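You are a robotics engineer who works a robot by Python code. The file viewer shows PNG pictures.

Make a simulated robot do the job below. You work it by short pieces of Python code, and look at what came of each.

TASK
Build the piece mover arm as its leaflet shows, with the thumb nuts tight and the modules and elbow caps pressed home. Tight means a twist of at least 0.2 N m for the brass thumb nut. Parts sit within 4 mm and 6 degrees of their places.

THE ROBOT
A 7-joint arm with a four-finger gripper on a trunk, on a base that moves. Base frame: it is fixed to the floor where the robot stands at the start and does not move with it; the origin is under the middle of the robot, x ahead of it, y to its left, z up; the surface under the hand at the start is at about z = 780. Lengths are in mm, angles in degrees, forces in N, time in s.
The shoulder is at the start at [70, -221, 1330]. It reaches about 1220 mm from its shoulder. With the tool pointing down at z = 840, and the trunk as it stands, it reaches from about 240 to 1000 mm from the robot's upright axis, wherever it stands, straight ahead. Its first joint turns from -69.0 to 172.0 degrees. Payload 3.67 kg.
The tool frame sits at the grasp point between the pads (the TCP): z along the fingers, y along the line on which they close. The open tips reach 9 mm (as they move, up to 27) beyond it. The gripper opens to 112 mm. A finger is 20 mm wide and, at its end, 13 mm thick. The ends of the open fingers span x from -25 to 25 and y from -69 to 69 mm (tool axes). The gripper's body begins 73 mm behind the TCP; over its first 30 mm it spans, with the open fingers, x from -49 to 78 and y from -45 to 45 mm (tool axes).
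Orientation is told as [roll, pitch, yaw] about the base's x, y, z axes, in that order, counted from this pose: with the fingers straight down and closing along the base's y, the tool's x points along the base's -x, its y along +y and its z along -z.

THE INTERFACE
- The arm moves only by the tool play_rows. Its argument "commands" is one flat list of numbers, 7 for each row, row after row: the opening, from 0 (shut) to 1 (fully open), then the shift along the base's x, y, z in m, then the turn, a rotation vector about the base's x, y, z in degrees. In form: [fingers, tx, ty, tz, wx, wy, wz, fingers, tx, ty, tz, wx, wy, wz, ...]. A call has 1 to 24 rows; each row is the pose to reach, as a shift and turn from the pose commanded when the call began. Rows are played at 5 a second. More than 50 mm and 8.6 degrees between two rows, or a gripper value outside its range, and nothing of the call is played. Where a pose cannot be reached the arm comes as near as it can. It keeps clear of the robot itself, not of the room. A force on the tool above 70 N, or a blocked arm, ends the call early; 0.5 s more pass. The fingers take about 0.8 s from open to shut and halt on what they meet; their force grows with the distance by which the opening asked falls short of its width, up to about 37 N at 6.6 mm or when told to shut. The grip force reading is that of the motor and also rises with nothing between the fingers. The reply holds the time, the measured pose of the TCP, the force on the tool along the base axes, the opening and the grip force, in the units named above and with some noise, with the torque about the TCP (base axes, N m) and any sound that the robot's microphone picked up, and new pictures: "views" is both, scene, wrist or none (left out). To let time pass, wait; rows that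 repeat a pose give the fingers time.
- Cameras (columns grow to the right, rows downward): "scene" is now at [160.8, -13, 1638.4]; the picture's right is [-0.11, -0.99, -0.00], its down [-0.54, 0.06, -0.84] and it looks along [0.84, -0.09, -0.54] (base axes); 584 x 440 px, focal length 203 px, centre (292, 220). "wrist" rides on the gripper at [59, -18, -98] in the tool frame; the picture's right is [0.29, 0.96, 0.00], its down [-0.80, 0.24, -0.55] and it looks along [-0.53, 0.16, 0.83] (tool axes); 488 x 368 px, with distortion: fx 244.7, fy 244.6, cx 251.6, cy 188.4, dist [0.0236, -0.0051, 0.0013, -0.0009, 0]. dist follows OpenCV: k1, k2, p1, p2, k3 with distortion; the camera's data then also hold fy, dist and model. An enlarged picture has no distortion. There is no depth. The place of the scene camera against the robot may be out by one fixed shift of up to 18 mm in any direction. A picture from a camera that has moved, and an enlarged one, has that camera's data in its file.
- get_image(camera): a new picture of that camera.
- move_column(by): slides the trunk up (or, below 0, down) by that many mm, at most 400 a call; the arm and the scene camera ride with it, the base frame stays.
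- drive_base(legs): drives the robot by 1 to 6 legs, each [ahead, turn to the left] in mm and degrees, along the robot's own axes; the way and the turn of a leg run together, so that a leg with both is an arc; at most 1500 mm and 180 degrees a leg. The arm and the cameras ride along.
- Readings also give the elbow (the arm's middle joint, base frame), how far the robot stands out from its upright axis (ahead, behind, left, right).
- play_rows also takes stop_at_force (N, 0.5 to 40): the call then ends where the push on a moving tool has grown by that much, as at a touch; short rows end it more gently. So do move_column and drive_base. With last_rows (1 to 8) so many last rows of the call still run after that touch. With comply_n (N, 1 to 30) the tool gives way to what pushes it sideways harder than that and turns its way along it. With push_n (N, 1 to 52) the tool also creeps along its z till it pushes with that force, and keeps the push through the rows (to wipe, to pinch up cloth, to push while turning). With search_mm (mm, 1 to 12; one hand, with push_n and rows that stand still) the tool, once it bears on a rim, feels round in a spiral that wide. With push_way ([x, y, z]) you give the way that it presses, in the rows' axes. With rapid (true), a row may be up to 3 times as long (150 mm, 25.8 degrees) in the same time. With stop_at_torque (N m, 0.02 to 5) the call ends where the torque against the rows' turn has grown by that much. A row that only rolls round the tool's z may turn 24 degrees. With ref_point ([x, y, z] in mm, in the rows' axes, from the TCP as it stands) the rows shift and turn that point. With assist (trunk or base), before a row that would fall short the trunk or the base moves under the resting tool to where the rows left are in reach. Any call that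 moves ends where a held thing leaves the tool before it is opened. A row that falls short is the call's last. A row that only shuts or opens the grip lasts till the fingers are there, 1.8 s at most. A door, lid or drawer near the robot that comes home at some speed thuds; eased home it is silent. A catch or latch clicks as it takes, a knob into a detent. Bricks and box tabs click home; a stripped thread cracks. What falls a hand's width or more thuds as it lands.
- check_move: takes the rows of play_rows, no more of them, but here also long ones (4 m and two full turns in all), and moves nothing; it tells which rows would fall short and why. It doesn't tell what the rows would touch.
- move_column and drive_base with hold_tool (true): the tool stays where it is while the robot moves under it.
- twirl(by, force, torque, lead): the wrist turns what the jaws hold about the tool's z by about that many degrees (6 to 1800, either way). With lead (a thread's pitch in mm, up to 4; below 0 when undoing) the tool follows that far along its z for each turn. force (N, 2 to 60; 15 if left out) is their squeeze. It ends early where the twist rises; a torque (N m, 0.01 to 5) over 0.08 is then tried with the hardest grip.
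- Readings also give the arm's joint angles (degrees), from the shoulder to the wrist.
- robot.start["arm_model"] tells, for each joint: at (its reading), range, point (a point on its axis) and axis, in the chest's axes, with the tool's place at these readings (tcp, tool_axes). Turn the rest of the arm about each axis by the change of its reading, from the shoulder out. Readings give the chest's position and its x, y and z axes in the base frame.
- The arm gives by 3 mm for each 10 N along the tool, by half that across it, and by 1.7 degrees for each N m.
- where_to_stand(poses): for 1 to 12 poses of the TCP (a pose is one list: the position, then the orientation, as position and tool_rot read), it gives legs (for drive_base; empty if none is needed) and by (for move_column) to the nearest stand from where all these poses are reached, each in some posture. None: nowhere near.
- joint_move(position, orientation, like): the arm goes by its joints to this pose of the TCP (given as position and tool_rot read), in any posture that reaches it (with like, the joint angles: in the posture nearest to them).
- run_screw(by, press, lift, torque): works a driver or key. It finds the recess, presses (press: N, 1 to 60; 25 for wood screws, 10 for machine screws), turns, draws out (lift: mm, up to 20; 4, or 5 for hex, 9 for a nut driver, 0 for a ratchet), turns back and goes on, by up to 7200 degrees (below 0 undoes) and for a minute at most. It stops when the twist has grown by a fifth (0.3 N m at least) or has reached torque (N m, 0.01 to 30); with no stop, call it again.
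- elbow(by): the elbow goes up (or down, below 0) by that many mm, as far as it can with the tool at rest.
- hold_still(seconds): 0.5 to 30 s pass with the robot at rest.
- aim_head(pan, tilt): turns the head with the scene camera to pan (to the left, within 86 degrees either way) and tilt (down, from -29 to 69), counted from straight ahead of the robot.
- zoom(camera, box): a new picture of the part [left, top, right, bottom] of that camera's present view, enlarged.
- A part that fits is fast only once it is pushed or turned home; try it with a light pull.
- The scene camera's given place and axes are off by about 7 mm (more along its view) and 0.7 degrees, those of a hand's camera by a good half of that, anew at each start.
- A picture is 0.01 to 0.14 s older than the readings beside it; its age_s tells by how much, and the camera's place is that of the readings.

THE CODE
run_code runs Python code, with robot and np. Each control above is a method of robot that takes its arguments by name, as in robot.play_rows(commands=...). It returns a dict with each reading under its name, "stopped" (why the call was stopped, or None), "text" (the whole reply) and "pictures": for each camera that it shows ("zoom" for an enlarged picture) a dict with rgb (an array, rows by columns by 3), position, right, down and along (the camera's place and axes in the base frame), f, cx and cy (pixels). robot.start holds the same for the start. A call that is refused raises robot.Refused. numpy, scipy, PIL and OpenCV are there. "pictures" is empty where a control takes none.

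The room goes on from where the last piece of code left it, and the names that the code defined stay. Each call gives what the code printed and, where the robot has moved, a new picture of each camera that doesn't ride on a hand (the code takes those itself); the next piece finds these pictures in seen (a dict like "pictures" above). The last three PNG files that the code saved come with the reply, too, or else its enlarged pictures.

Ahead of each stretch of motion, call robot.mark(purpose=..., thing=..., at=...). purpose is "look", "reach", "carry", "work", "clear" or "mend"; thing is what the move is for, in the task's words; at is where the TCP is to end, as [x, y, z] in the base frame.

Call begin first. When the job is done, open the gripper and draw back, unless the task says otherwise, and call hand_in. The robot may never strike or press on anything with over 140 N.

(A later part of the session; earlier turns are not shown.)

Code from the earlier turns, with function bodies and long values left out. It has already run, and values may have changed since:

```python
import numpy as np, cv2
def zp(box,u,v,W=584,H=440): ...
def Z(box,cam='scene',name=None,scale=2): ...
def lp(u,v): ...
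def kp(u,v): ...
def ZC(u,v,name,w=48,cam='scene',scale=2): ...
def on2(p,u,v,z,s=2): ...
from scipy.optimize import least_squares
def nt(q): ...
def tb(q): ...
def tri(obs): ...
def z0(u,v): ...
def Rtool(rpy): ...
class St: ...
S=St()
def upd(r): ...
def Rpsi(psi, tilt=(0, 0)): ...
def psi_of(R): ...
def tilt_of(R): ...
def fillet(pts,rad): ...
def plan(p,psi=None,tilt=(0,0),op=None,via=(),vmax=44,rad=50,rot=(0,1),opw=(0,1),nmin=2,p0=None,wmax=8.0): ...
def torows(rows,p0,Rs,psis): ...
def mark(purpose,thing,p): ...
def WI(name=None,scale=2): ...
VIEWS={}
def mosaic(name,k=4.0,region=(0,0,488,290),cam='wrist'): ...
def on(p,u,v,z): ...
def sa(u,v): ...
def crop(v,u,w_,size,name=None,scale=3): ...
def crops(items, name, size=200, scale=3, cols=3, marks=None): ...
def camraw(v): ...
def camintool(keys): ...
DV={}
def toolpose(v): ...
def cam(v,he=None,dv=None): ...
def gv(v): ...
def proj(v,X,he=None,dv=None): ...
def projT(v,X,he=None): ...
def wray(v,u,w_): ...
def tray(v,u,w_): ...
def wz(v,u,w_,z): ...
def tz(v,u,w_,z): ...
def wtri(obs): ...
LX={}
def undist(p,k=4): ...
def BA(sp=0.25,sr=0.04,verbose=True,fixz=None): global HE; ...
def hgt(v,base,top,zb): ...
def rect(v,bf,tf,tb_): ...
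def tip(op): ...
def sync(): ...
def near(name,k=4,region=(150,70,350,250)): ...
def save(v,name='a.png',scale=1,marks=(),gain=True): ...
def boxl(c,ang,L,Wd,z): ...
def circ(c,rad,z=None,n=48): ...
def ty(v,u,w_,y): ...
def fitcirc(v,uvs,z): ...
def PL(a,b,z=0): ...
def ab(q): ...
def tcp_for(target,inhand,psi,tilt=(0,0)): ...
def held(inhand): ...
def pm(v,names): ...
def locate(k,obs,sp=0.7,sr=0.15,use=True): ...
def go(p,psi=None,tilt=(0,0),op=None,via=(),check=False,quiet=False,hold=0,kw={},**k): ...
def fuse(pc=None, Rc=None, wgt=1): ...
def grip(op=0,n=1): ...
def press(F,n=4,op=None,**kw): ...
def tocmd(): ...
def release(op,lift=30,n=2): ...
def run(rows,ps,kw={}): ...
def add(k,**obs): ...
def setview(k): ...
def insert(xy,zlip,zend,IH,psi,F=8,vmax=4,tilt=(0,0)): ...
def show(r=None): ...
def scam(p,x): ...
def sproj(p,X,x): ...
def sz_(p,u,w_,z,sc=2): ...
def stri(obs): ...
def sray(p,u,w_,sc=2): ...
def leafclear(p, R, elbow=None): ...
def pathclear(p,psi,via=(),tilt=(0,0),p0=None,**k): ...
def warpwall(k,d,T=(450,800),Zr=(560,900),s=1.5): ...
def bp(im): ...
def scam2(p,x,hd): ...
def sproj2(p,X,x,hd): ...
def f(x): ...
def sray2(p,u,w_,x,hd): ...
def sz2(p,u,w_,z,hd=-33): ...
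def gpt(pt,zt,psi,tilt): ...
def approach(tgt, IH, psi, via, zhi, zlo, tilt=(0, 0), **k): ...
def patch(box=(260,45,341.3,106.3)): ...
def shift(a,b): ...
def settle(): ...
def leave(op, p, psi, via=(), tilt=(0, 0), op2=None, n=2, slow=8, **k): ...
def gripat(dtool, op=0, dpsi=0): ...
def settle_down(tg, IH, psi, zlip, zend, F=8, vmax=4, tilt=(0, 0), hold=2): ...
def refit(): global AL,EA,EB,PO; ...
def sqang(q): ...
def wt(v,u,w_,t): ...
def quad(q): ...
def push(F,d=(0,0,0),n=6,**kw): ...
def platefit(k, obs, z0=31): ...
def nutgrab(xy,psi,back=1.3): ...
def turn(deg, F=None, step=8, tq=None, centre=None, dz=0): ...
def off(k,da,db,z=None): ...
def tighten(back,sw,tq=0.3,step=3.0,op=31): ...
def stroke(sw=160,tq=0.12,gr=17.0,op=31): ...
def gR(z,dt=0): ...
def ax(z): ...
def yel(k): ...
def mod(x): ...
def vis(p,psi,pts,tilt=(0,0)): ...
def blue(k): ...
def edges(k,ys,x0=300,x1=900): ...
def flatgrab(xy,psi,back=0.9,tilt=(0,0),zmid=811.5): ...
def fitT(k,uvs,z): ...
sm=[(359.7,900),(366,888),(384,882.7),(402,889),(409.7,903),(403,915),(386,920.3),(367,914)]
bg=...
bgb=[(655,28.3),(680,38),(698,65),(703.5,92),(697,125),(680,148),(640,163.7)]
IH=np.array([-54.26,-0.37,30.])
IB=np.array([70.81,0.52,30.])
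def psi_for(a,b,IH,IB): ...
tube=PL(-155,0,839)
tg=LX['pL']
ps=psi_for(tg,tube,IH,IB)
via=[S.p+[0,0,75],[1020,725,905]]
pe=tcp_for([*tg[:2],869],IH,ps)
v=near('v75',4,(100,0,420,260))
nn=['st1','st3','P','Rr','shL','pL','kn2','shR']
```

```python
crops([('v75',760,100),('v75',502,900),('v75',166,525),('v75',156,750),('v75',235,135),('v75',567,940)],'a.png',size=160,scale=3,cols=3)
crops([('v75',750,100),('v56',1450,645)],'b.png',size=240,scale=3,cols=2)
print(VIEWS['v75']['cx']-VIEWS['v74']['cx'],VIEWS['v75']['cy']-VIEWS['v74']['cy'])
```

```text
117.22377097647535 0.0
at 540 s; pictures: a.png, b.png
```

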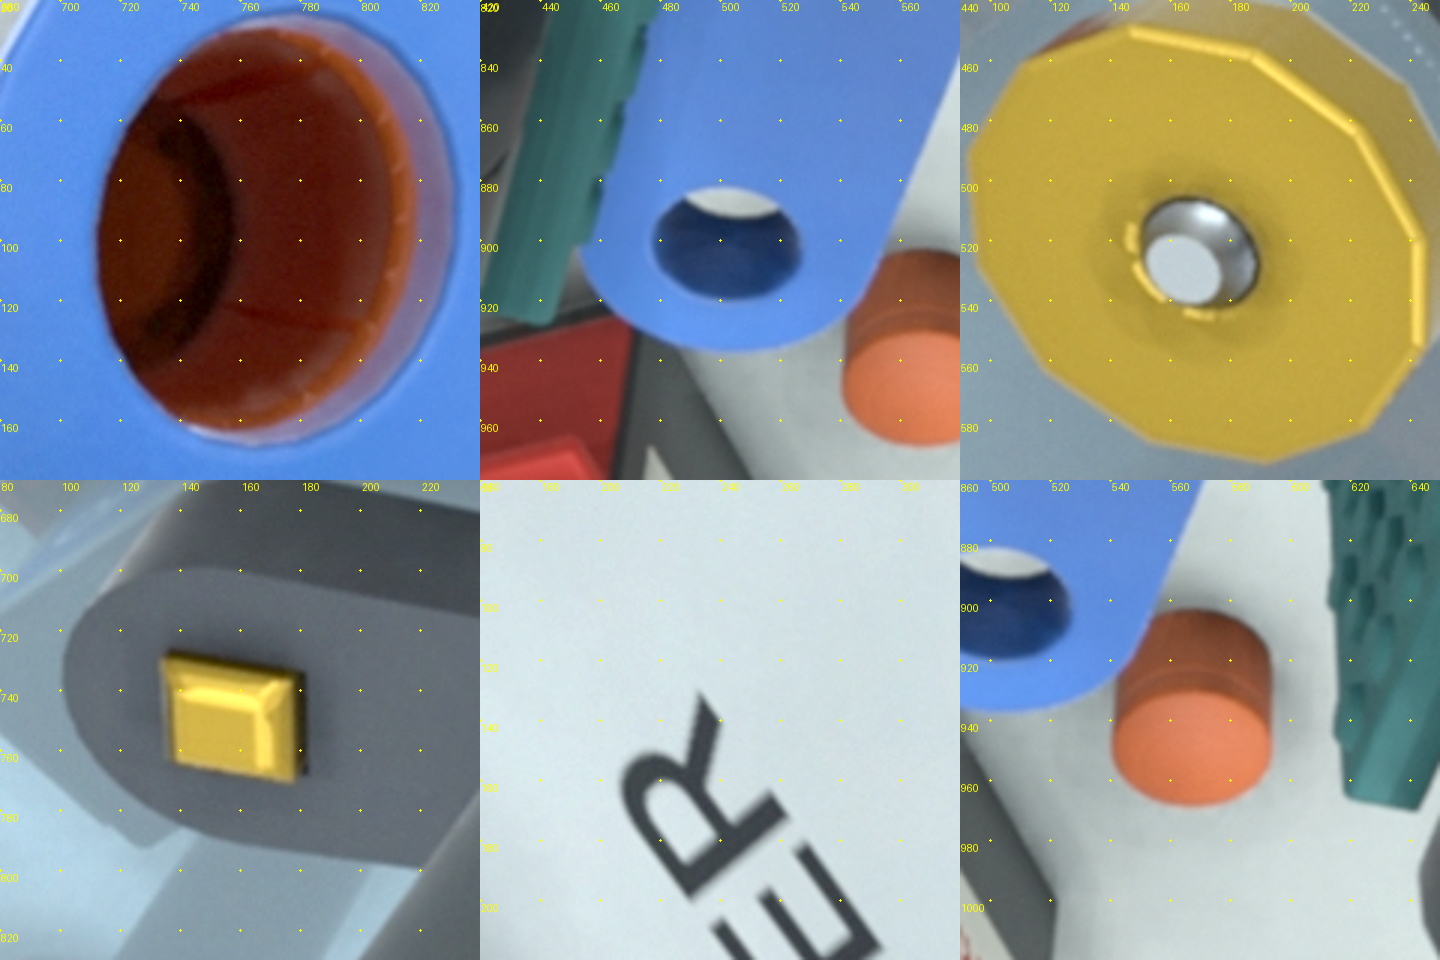

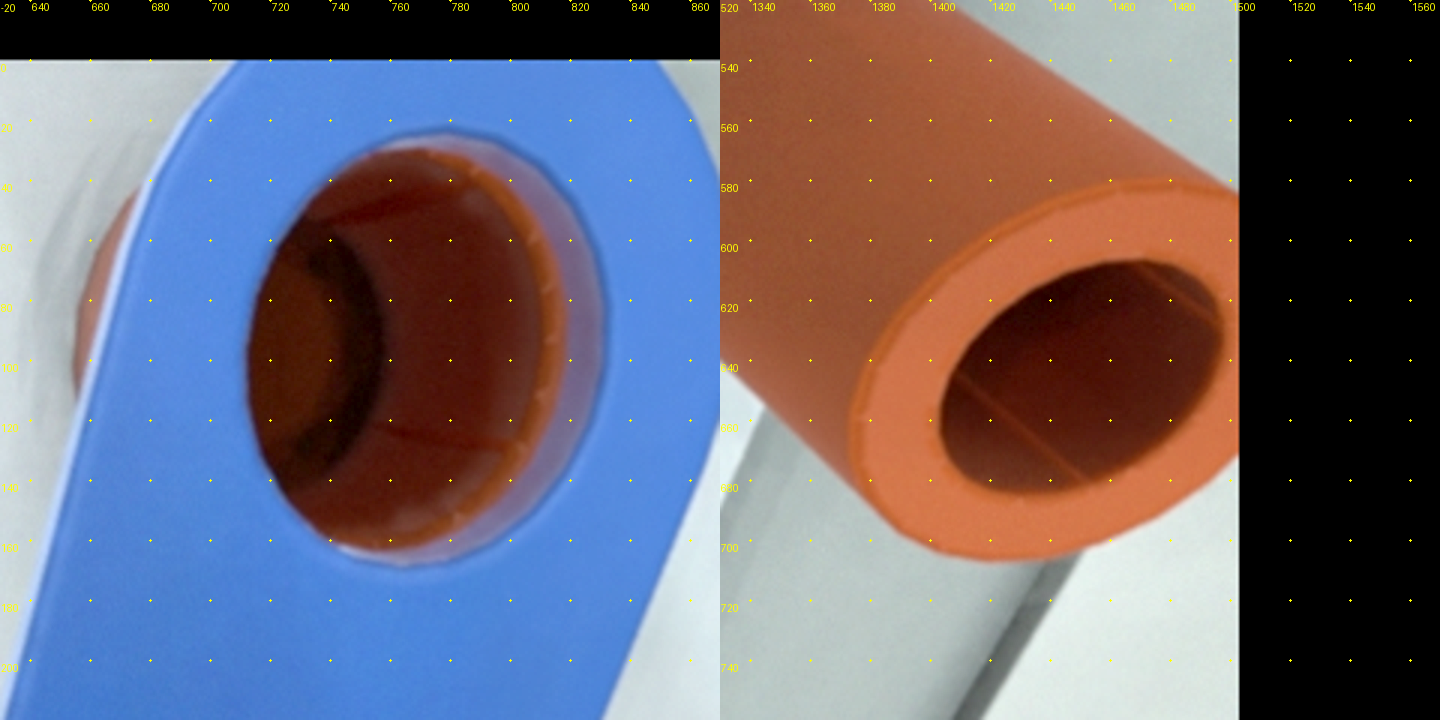

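```python
add('v75',st3=(164.3,529.3),shL=(151.5,755.5),Rr=(233,130.5),capM=(567.3,949.5))
BA(0.8,0.12,verbose=False); refit(); setview('v75'); print(DV['v75'])
def circfit(obs,x0,zp=None):
    def f(x):
        out=[]
        for k,uvs in obs:
            P=np.array([wz(k,*u,x[2]) for u in uvs]); out+=list(np.linalg.norm(P[:,:2]-x[:2],axis=1)-x[3])
        if zp: out.append((x[2]-zp[0])/zp[1]*0.15)
        return np.array(out)
    s=least_squares(f,x0); print(s.x.round(2),'max res',np.abs(s.fun).max().round(2)); return s.x
r75=[(773,31),(788,39),(800,52),(807,66),(811,85),(810,105),(804,122),(794,138),(782,150),(765,159)]
r56=[(1403,660),(1410,638),(1430,618),(1455,608),(1475,607),(1492,616),(1498,632),(1490,655),(1470,674),(1450,682),(1430,684.5),(1411,677)]
x=circfit([('v75',r75),('v56',r56)],[910,611,839,7]); print(ab(x[:2]))
print(fitcirc('v75',r75,839),fitcirc('v56',r56,839))
print('pin',wz('v72',796.7,520.7,855.5),'held',held(IH),held(IB))
```

```text
HE [  6.12   0.37 -10.12   0.13  -0.     0.03] sd [0.28 0.2  0.47 0.06 0.07 0.06] fing [24.41  5.37  0.06] {'v2': (56.2, 26.1), 'v1': (79.6, 21.3), 'v0': (112.1, 9.0)} rms 0.51
v2 [-0.64 -0.24 -0.29  0.02  0.05 -0.09] {'P': [-3.2, -0.9]}
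v48 [-0.09  0.48  0.26  0.1   0.05 -0.  ] {'P': [0.5, 5.2], 'kn2': [-3.7, 1.1]}
[1064.84  620.49] 3.4586710151638367 0.23 {'st1': array([34.18, 54.91]), 'st2': array([ 33.79, -54.84]), 'st3': array([-43.93,   0.23])} 787.069360475774 800.5685616674764
[ 0.07 -0.33 -0.08 -0.01  0.01  0.04]
[909.16 611.97 840.73   7.14] max res 0.19
[-155.91    0.89]
(array([909.16, 612.02]), np.float64(7.379792503693685), np.float64(0.07524766155374696)) (array([907.68, 612.68]), np.float64(7.208023343349243), np.float64(0.1457381541903091))
pin [1001.05  697.57  855.5 ] held [1001.84  697.35  860.16] [911.01 611.37 860.59]
at 540 s; pictures: none, as the robot has not moved
```

```python
LX['tube']=np.array([909.16,612.0,840.3]); tube=LX['tube']; tg=np.array([1001.05,697.5,855.5])
ps=psi_for(tg,tube,IH,IB); print(ps)
settle_down(tg,IH,ps,857.5,837,F=4,hold=1,vmax=3.5)
v=near('v76',4,(100,0,420,260)); save(v,'a.png',1,pm('v76',nn))
```

```text
43.34467565886422
t 542.6 p [960.4  661.3  870.19] psi 43.30 tilt [-0.08  0.17] open 20.8 grip 37.2 F [-0.72  0.62  1.4 ] T [ 0.05 -0.01  0.  ] stop stopped in row 8: the force on the tool changed by as much as was asked; th
   j [114, 27, 27, 110, -80, -36, 20] elbow [ 800.  419. 1476.] 
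   meas-cmd [-0.94  0.77  3.19]
   held at [1000.05  698.2   840.02]
at 543 s; pictures: scene, a.png
```

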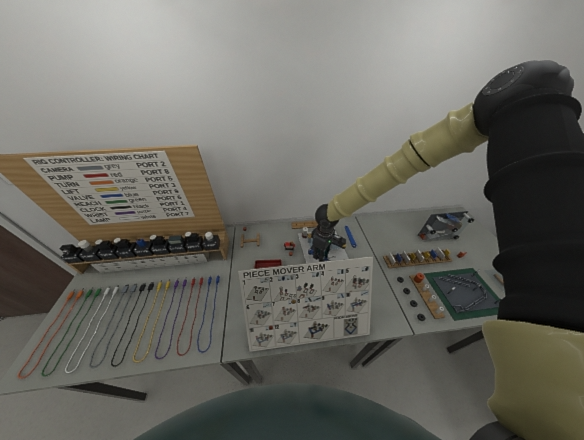

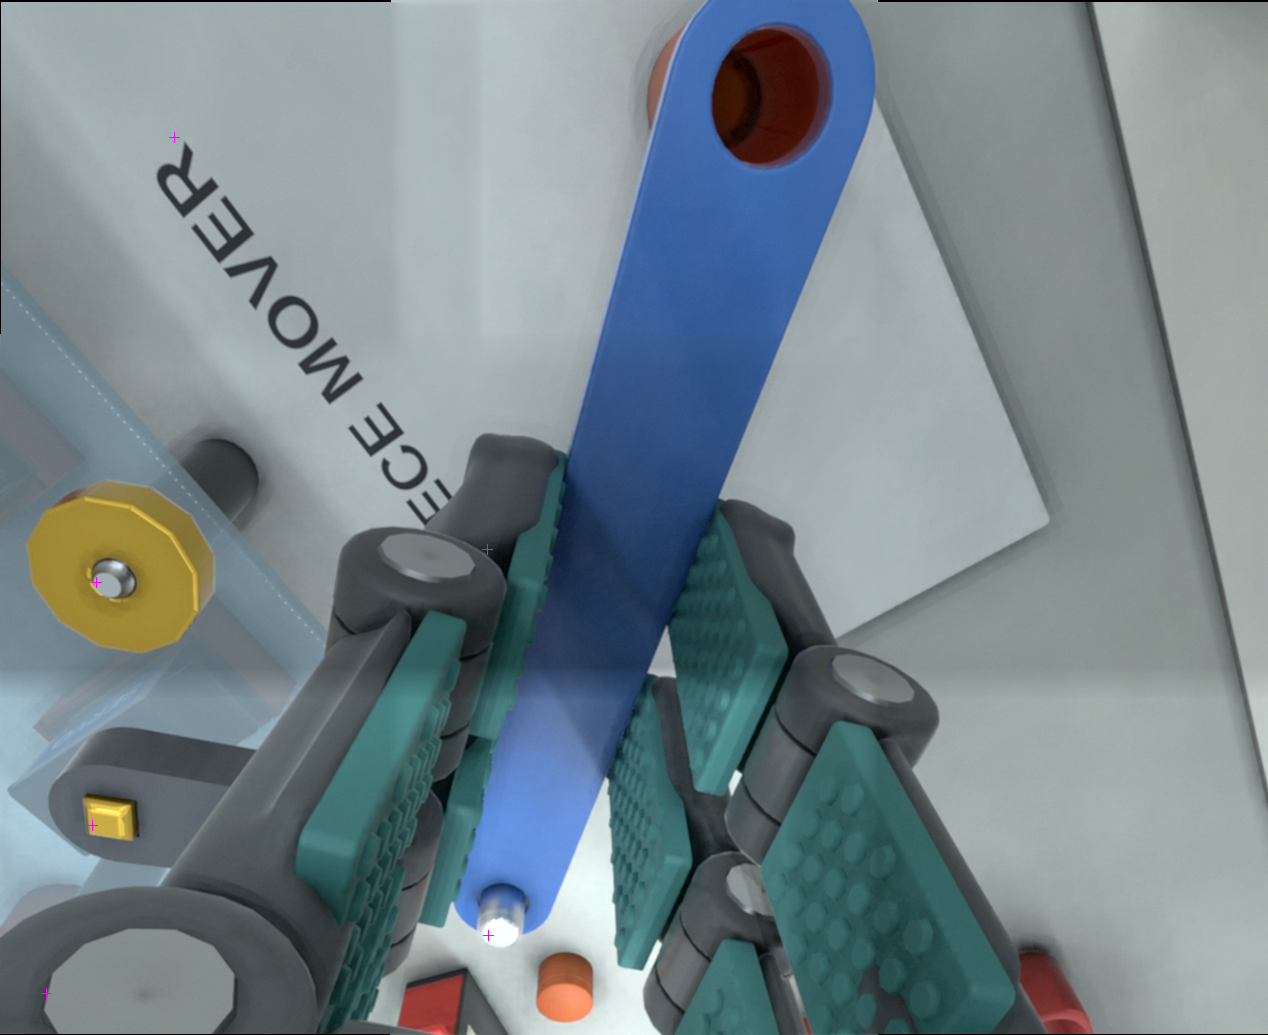

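```python
crops([('v76',760,100),('v76',502,915),('v76',110,580),('v76',110,818),('v76',185,150),('v76',565,990)],'a.png',size=160,scale=3,cols=3)
crops([('v75',1020,490),('v76',1048,520)],'b.png',size=100,scale=3,cols=2)
```

```text
at 543 s; pictures: a.png, b.png
```

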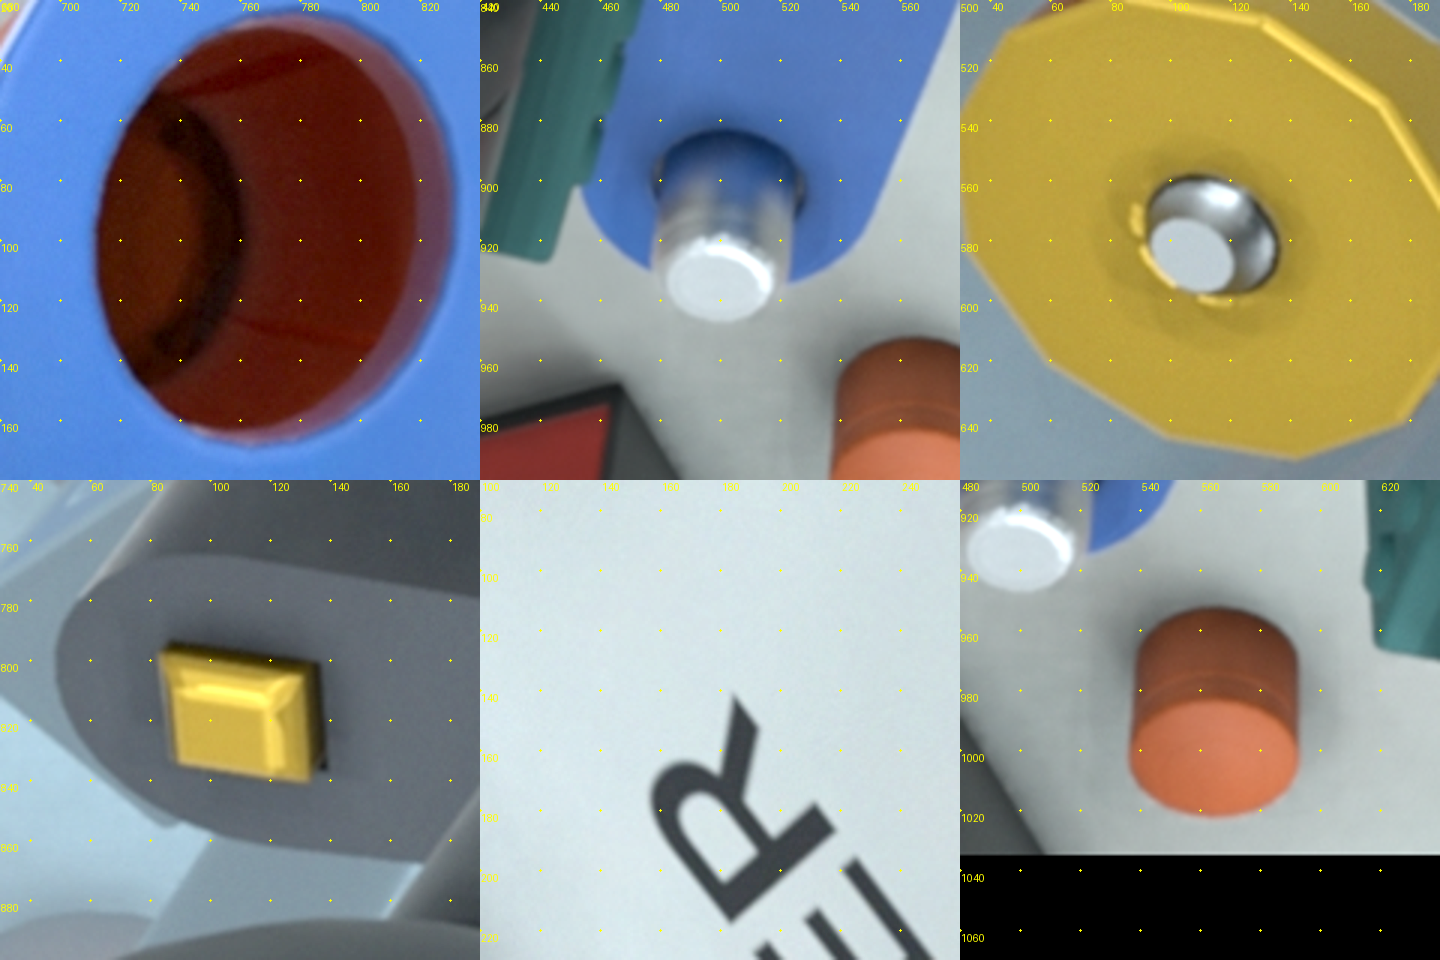

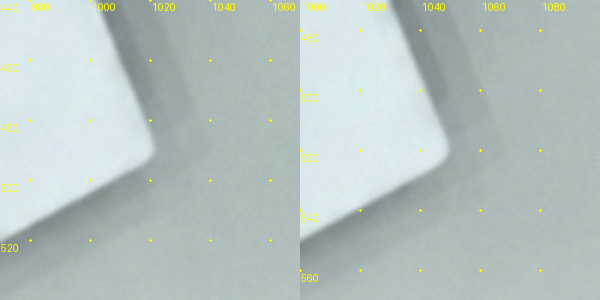

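```python
locate('v76',[('st3',107,585),('shL',103.5,823.5),('Rr',184.7,141.5),('capM',564.3,1002.5)],sp=1.0)
print(held(IH),held(IB),tube)
print(wz('v76',500.3,934.5,855.5), wz('v75',1022.5,492,787), wz('v76',1051,521,787))
print(fitcirc('v76',[(745,57),(756,72),(761.5,95),(759,115),(750,134),(738,146)],795),fitcirc('v75',[(742,58),(752,72),(758,92),(756,112),(747,130),(735,143)],795))
```

```text
dv [ 0.66 -1.14  0.72 -0.05 -0.03  0.05] res [[0.2, -1.2], [-1.7, 1.8], [0.1, 0.5], [1.1, -1.5]] p [960.88 660.28 870.59] psi 43.35 tilt [-0.07  0.17]
[1000.51  697.22  840.42] [908.94 612.02 840.8 ] [909.16 612.   840.3 ]
[1000.29  697.62  855.5 ] [882.07 710.04 787.  ] [881.82 709.67 787.  ]
(array([909.89, 611.65]), np.float64(6.967430515111037), np.float64(0.010597296123544098)) (array([910.29, 611.65]), np.float64(7.250255566965089), np.float64(0.08013166113221892))
at 543 s; pictures: none, as the robot has not moved
```

```python
LX['pL']=np.array([1000.4,697.5,855.5])
p=np.array([1062,533,903.]); mark('clear','blue link',p)
leave(32,p,14,via=[S.p+[0,0,36]],rad=16,rot=(0.25,1),slow=0)
settle()
v=mosaic('v77',4,(100,0,440,230))
nn=['Rr','st3','shR','lk2b','st2','P']
pinR=PL(-59.5,-79.5,861)
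save(v,'a.png',1,pm('v77',nn)+[proj('v77',pinR)[0]])
```

```text
t 545.2 p [1061.36  533.89  903.55] psi 13.95 tilt [ 0.16 -0.45] open 31.2 grip 0.1 F [ 0.14 -0.03  0.6 ] T [-0.02 -0.04  0.03] stop 
   j [115, 34, 26, 96, -66, -42, 22] elbow [ 768.  362. 1469.] 
   meas-cmd [-0.64  0.89  0.55]
at 546 s; pictures: scene, a.png
```

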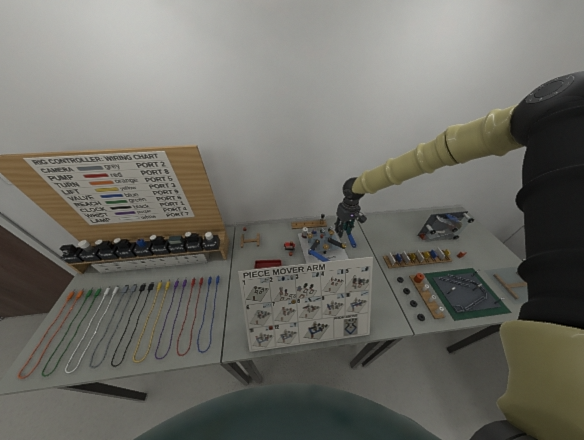

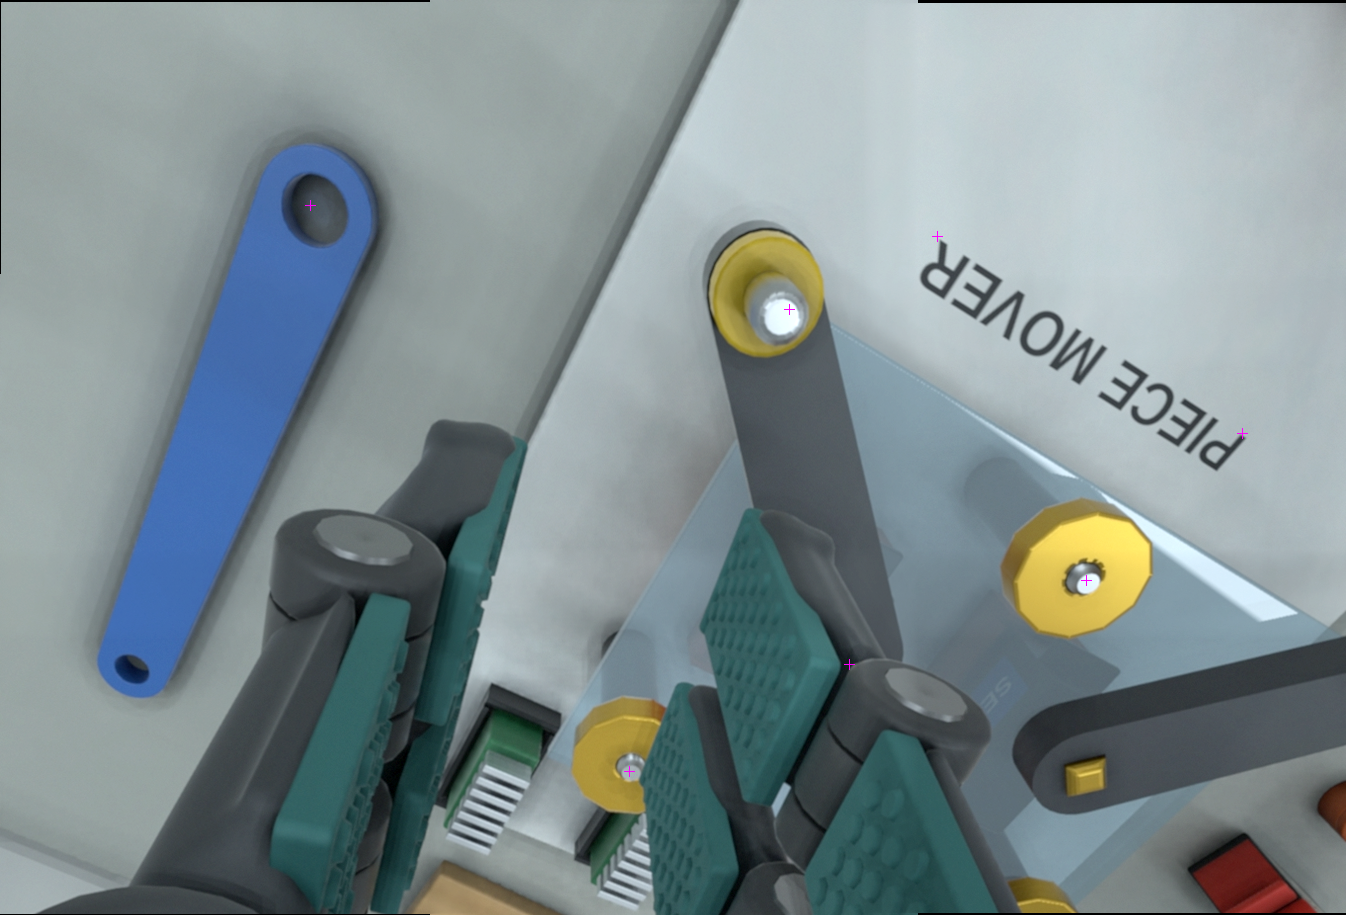

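```python
crops([('v77',768,295),('v77',1086,580),('v77',630,770),('v77',940,245),('v77',1235,440),('v77',1086,778),('v77',315,210),('v77',132,668)],'a.png',size=150,scale=3,cols=4)
v=mosaic('v78',4,(380,60,488,290)); save(v,'b.png',1)
```

```text
at 546 s; pictures: a.png, b.png
```

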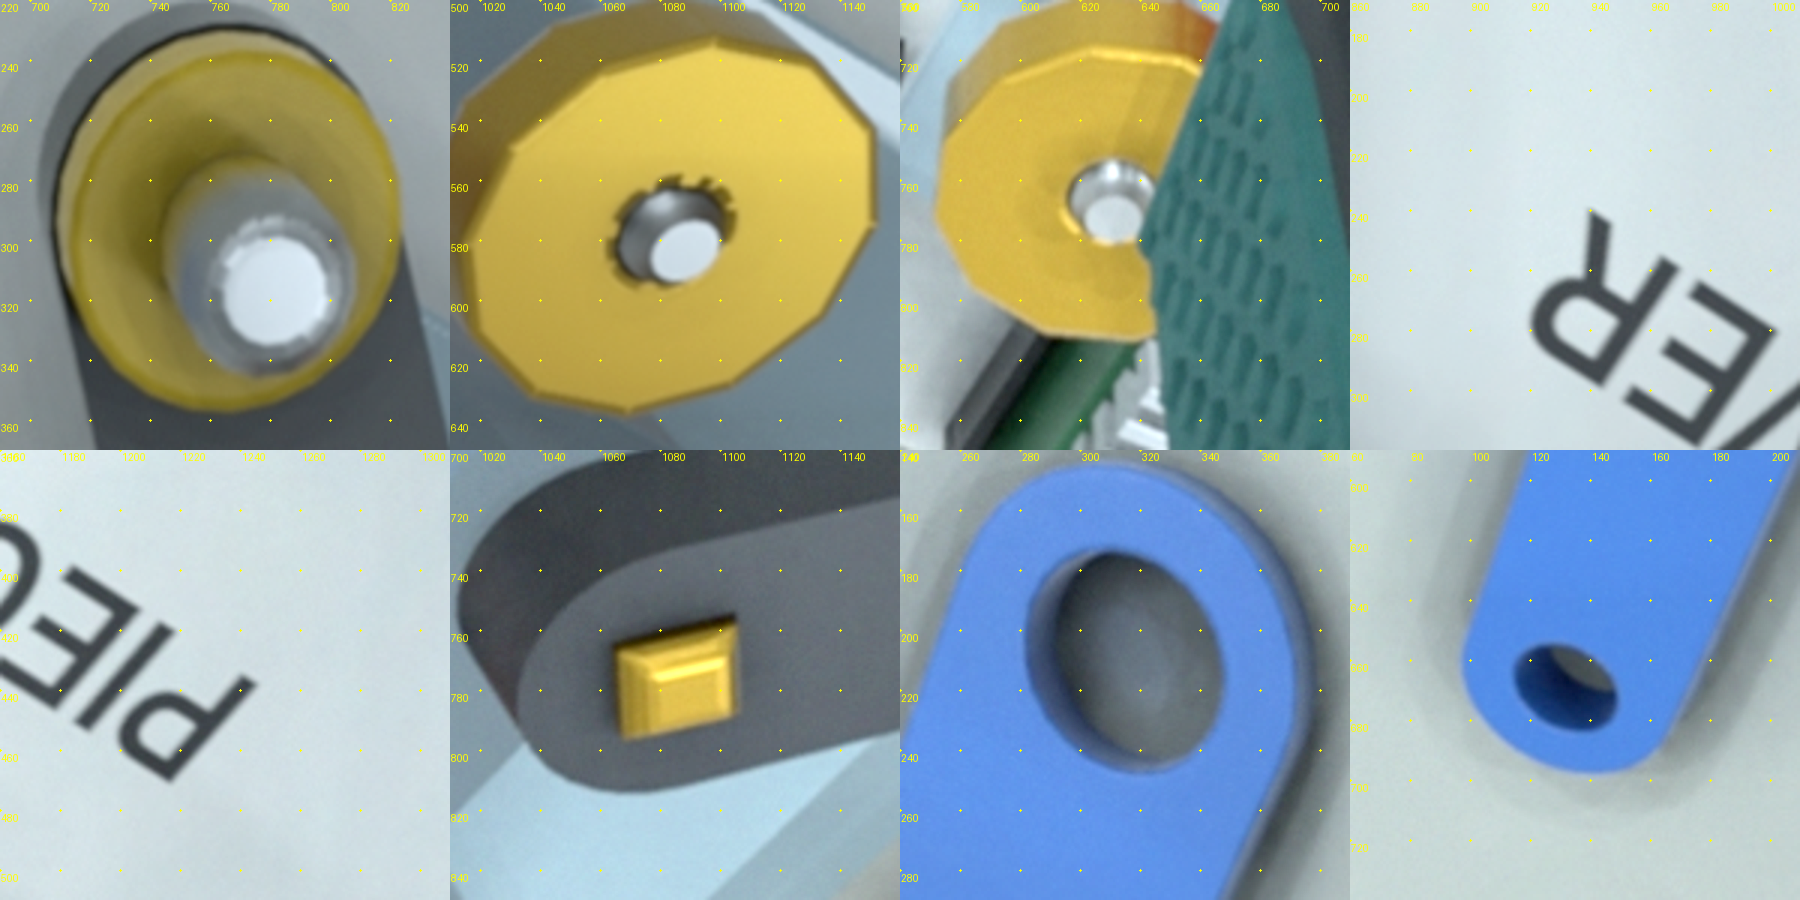

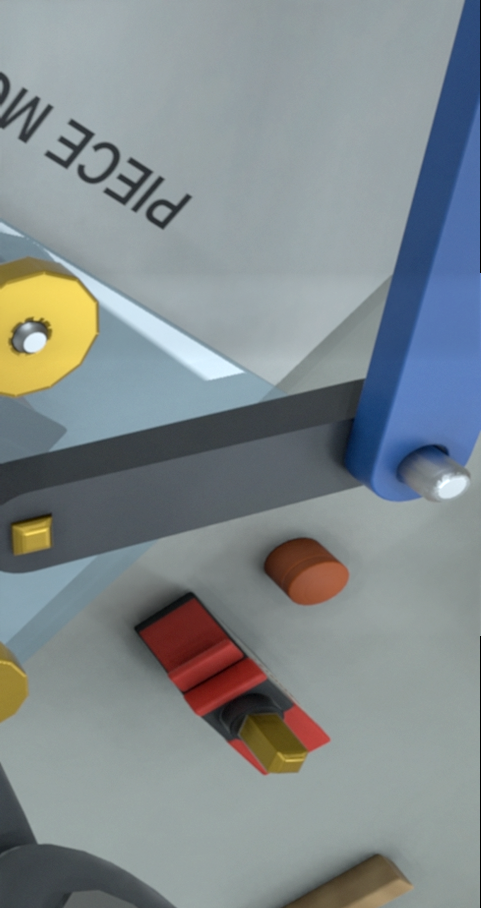

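```python
add('v77',st3=(1088.3,583.7),st2=(631,773),Rr=(940,239),P=(1245.5,438),shL=(1090,782.5),lk2b=(314.8,209.8),lk2s=(132,669))
add('v76',st3=(107,585),shL=(103.5,823.5),Rr=(184.7,141.5),capM=(564.3,1002.5),pL2=(500.3,934.5))
dx,dy=VIEWS['v77']['cx']-VIEWS['v78']['cx'],VIEWS['v77']['cy']-VIEWS['v78']['cy']
add('v77',pL2=(451+dx,485+dy),capM=(323+dx,581+dy))
BA(0.8,0.12,verbose=False); refit(); setview('v77'); print(DV['v77'])
for k in ('pL2','lk2s','lk2b','shL','shR'): print(k,LX[k])
for z in (860,861,862,863): q=wz('v77',781.7,316.7,z); print(z,q,ab(q),np.linalg.norm(q[:2]-LX['shR'][:2]),np.linalg.norm(q[:2]-tube[:2]))
col=[(713,300),(718,275),(735,249),(772,236.5),(800,244),(818,266),(823.5,292),(818,320),(800,343),(765,357),(738,349),(720,328)]
for z in (846,847,848): print(z,fitcirc('v77',col,z))
print(wz('v77',314.8,209.8,785),wz('v77',132,669,785))
crops([('v78',440,475),('v78',310,575)],'a.png',size=100,scale=4,cols=2)
```

```text
HE [  6.21   0.38 -10.23   0.14  -0.01   0.03] sd [0.27 0.2  0.47 0.06 0.07 0.06] fing [24.43  5.38  0.1 ] {'v2': (56.2, 26.1), 'v1': (79.6, 21.3), 'v0': (112.1, 9.0)} rms 0.52
v2 [-0.59 -0.23 -0.28  0.02  0.05 -0.08] {'P': [-3.1, -0.7]}
v48 [-0.09  0.55  0.3   0.12  0.07  0.01] {'P': [0.7, 5.9], 'kn2': [-3.4, 1.2]}
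[1064.79  620.55] 3.444528983417838 0.23 {'st1': array([34.19, 54.95]), 'st2': array([ 33.8 , -54.88]), 'st3': array([-43.95,   0.26])} 787.2120302205401 800.6639401294818
[-0.2  -0.45 -0.14 -0.08  0.01 -0.07]
pL2 [1000.62  698.14  854.3 ]
lk2s [1173.79  458.48  784.82]
lk2b [1048.6   460.73  784.49]
shL [1052.83  650.14  843.86]
shR [1056.7   590.07  843.34]
860 [1011.37  536.86  860.  ] [-58.36 -80.33] 69.9106702881025 126.8553247485707
861 [1011.3   536.62  861.  ] [-58.44 -80.56] 70.13389123051923 126.9371395198723
862 [1011.22  536.39  862.  ] [-58.53 -80.79] 70.35724778087709 127.0193689917906
863 [1011.15  536.16  863.  ] [-58.61 -81.02] 70.58073865176044 127.10201235944588
846 (array([1011.25,  536.73]), np.float64(8.54143489782402), np.float64(0.27786631465969513))
847 (array([1011.19,  536.52]), np.float64(8.489506365893641), np.float64(0.2761769978862585))
848 (array([1011.12,  536.31]), np.float64(8.437577834076635), np.float64(0.2744876809802026))
[1048.49  460.95  785.  ] [1173.77  458.4   785.  ]
at 546 s; pictures: a.png
```

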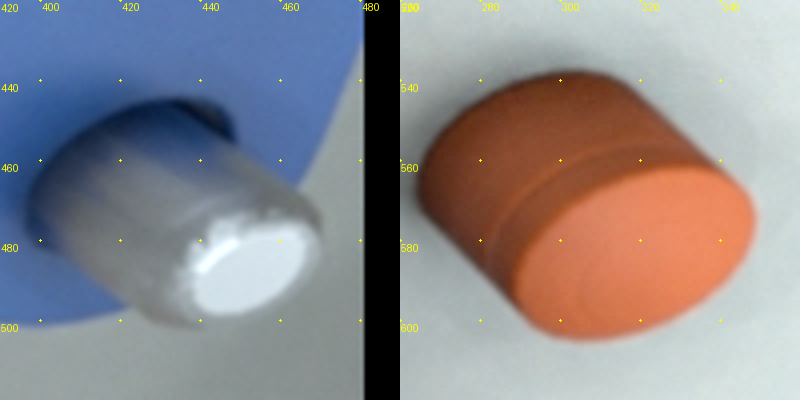

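```python
LX['pR']=np.array([1011.3,536.6,861.3])
a,b=np.array([1173.8,458.4]),np.array([1048.5,460.9]); u=(b-a)/np.linalg.norm(b-a); psi2=np.degrees(np.arctan2(-u[1],-u[0])); g=a+54*u; print(psi2,g)
mark('reach','second blue link',[*g,808])
rows,psi0,t0,p0=plan(np.r_[g,822],psi2,(0,0),None,[[1116,464,885]],rad=40,rot=(0,0.7))
o,q,ps_,tl=rows[-1]; rows+=[(o,q-[0,0,d],ps_,tl) for d in (4,7,8)]
run(rows,psi0)
flatgrab(g,psi2)
v=near('v79',4,(130,0,400,260)); save(v,'a.png',1)
crops([('v79',385,900),('v79',655,100)],'b.png',size=200,scale=4,cols=2)
```

```text
-1.143020319811993 [1119.81  459.48]
t 547.6 p [1120.07  458.4   813.08] psi -1.12 tilt [-0.1   0.22] open 31.2 grip 0.0 F [ 0.   -1.17 -0.4 ] T [-0.   -0.04 -0.03] stop 
   j [103, 34, 29, 77, -59, -43, 22] elbow [ 793.  366. 1377.] 
   meas-cmd [ 0.26 -1.08 -0.92]
t 549.2 p [1119.94  459.36  806.4 ] psi -1.07 tilt [-0.09  0.24] open 31.2 grip 0.1 F [ 0.12  0.19 -0.2 ] T [ 0.04 -0.    0.  ] stop stopped in row 5: the force on the tool changed by as much as was asked; th
   j [102, 34, 29, 77, -59, -42, 22] elbow [ 795.  370. 1373.] 
   meas-cmd [ 0.13 -0.11  2.9 ]
t 549.9 p [1120.04  459.35  806.08] psi -1.07 tilt [-0.08  0.32] open 20.8 grip 36.9 F [0.51 0.31 0.1 ] T [-0.04  0.03 -0.02] stop 
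   j [102, 34, 29, 77, -58, -42, 22] elbow [ 795.  370. 1373.]
at 550 s; pictures: scene, a.png, b.png
```

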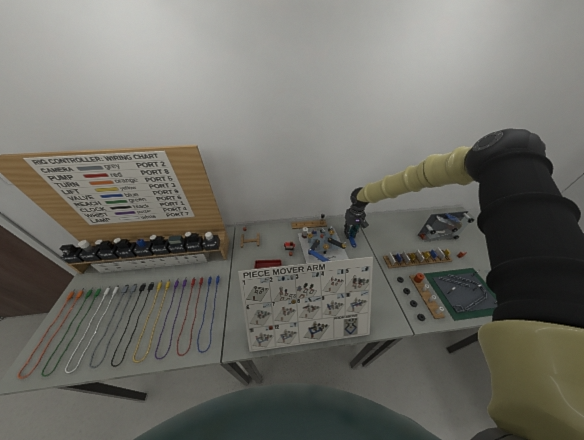

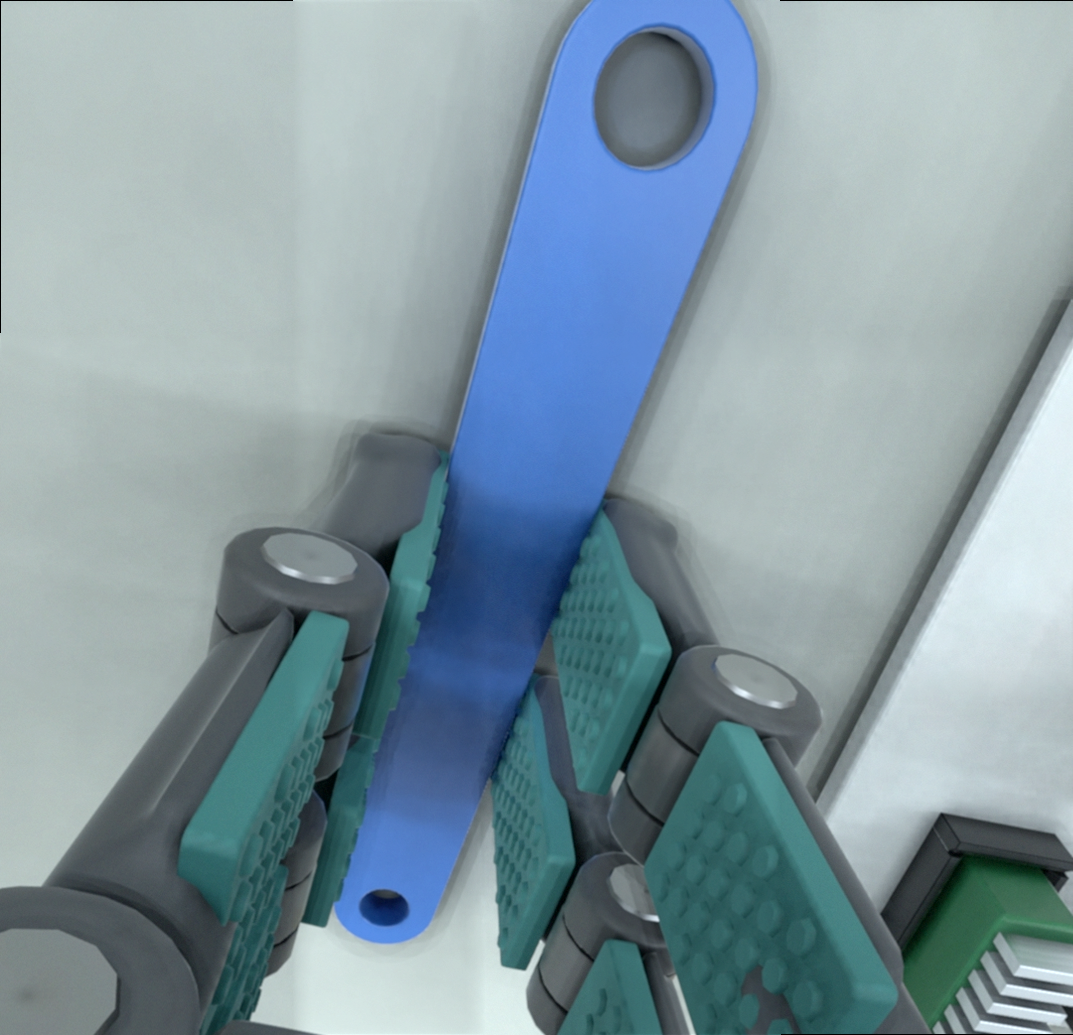

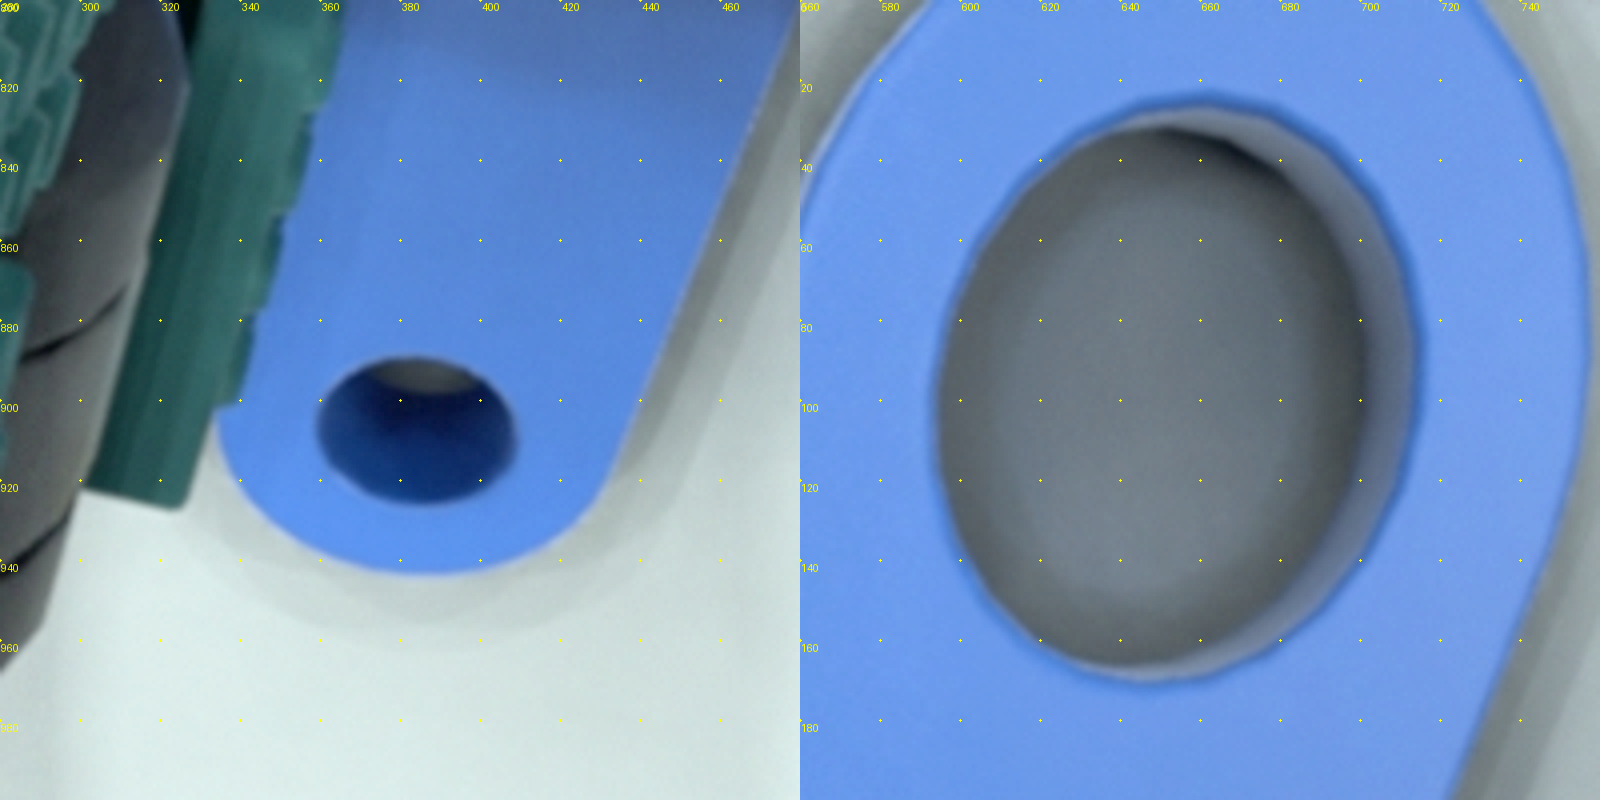

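```python
sm2=[(359,906.3),(365.5,894),(383.5,888.7),(401.5,895.3),(409.3,909),(402.5,921.3),(385.5,926.5),(366.5,920)]
bg2=[(x_-0.8,y_+1.5) for x_,y_ in bg]
for z in (21,22,22.5,23):
    a=fitT('v79',sm2,z); b=fitT('v79',bg2,z); print(z,a,b,np.linalg.norm(a[0]-b[0]).round(2))
zt=22.2; a=fitT('v79',sm2,zt)[0]; b=fitT('v79',bg2,zt)[0]
IH=np.r_[a,zt+7]; IB=np.r_[b,zt+7]; tg=LX['pR']; ps=psi_for(tg,tube,IH,IB); print(IH,IB,ps)
via=[S.p+[0,0,92],[1010,540,912]]
pe=tcp_for([*tg[:2],875],IH,ps); print(pe,pathclear(pe,ps,via,rad=45,rot=(0.2,0.9)))
for o,q,p_,tl in plan(pe,ps,(0,0),None,via,rad=45,rot=(0.2,0.9))[0]:
    R=Rpsi(p_,tl); print(q.round(),round(p_),(q+R@IH).round(),(q+R@IB).round())
```

```text
21 (array([-53.94,  -0.39]), np.float64(4.46), np.float64(0.07)) (array([70.69,  0.22]), np.float64(6.6), np.float64(0.1)) 124.62
22 (array([-54.86,  -0.26]), np.float64(4.5), np.float64(0.07)) (array([70.73,  0.36]), np.float64(6.65), np.float64(0.1)) 125.59
22.5 (array([-55.32,  -0.2 ]), np.float64(4.51), np.float64(0.07)) (array([70.75,  0.43]), np.float64(6.68), np.float64(0.1)) 126.07
23 (array([-55.78,  -0.13]), np.float64(4.53), np.float64(0.07)) (array([70.77,  0.49]), np.float64(6.7), np.float64(0.1)) 126.55
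[-55.05  -0.24  29.2 ] [70.74  0.38 29.2 ] -36.15231101146901
[966.99 569.26 904.2 ] 62.5
[1120.  459.  827.] -1 [1175.  458.  798.] [1049.  461.  798.]
[1119.  460.  869.] -3 [1174.  457.  839.] [1048.  464.  840.]
[1099.  475.  898.] -10 [1153.  465.  869.] [1029.  488.  869.]
[1066.  499.  905.] -18 [1119.  481.  876.] [999. 521. 876.]
[1034.  522.  909.] -26 [1083.  498.  879.] [970. 553. 880.]
[1001.  546.  909.] -33 [1047.  515.  880.] [942. 585. 880.]
[977. 562. 906.] -36 [1022.  530.  877.] [920. 604. 877.]
[967. 569. 904.] -36 [1011.  537.  875.] [910. 611. 875.]
at 550 s; pictures: none, as the robot has not moved
```

```python
IH=np.array([-54.4,-0.33,28.5]); IB=np.array([70.72,0.33,28.8]); ps=psi_for(tg,tube,IH,IB)
mark('carry','second blue link',tcp_for([*tg[:2],847],IH,ps))
approach(tg,IH,ps,via,875,866,rad=45,rot=(0.2,0.9))
settle(); show()
v=near('v80',4,(100,0,460,260))
nn=['st1','st3','P','Rr','shL','pL2','kn2','shR','st2','pR']
save(v,'a.png',1,pm('v80',nn)+[proj('v80',circ(tube,6.65,847))])
```

```text
t 552.7 p [967.43 570.08 896.43] psi -36.33 tilt [-0.16 -0.11] open 20.8 grip 37.3 F [-0.14  0.03  0.4 ] T [-0.03  0.01  0.  ] stop 
   j [123, 23, 11, 110, -62, -26, 80] elbow [ 783.  443. 1547.] 
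   meas-cmd [-0.13  1.13  1.93]
t 553.2 p [967.47 569.74 895.87] psi -36.27 tilt [-0.11 -0.08] open 20.8 grip 36.7 F [ 0.7  -0.39 -1.1 ] T [ 0.03  0.03 -0.01] stop 
   j [123, 23, 11, 110, -62, -26, 80] elbow [ 783.  443. 1547.] {'mean force': [0.22, -0.28, -0.13]}
at 553 s; pictures: scene, a.png
```

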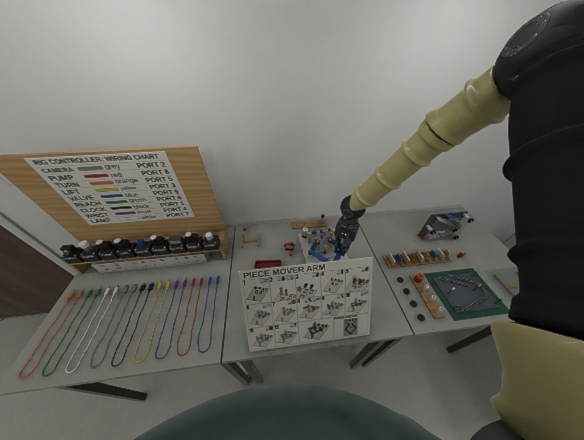

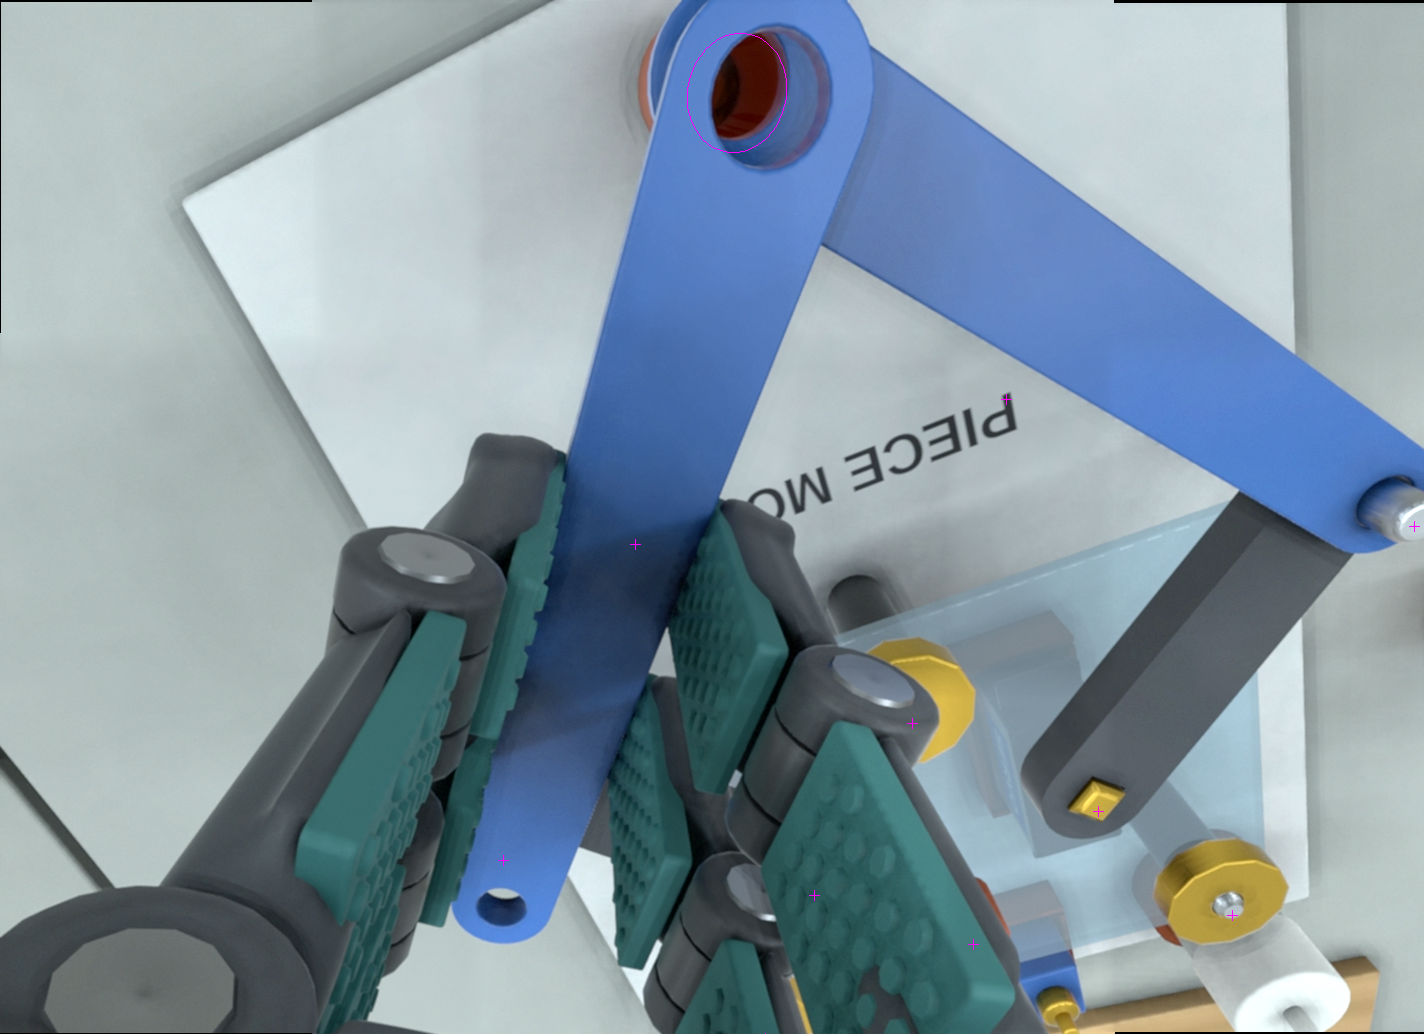

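```python
crops([('v80',760,100),('v80',502,905),('v80',1005,410),('v80',1097,800),('v80',1228,905),('v80',1370,510),('v80',190,205),('v80',1290,890)],'a.png',size=150,scale=3,cols=4)
```

```text
at 553 s; pictures: a.png
```

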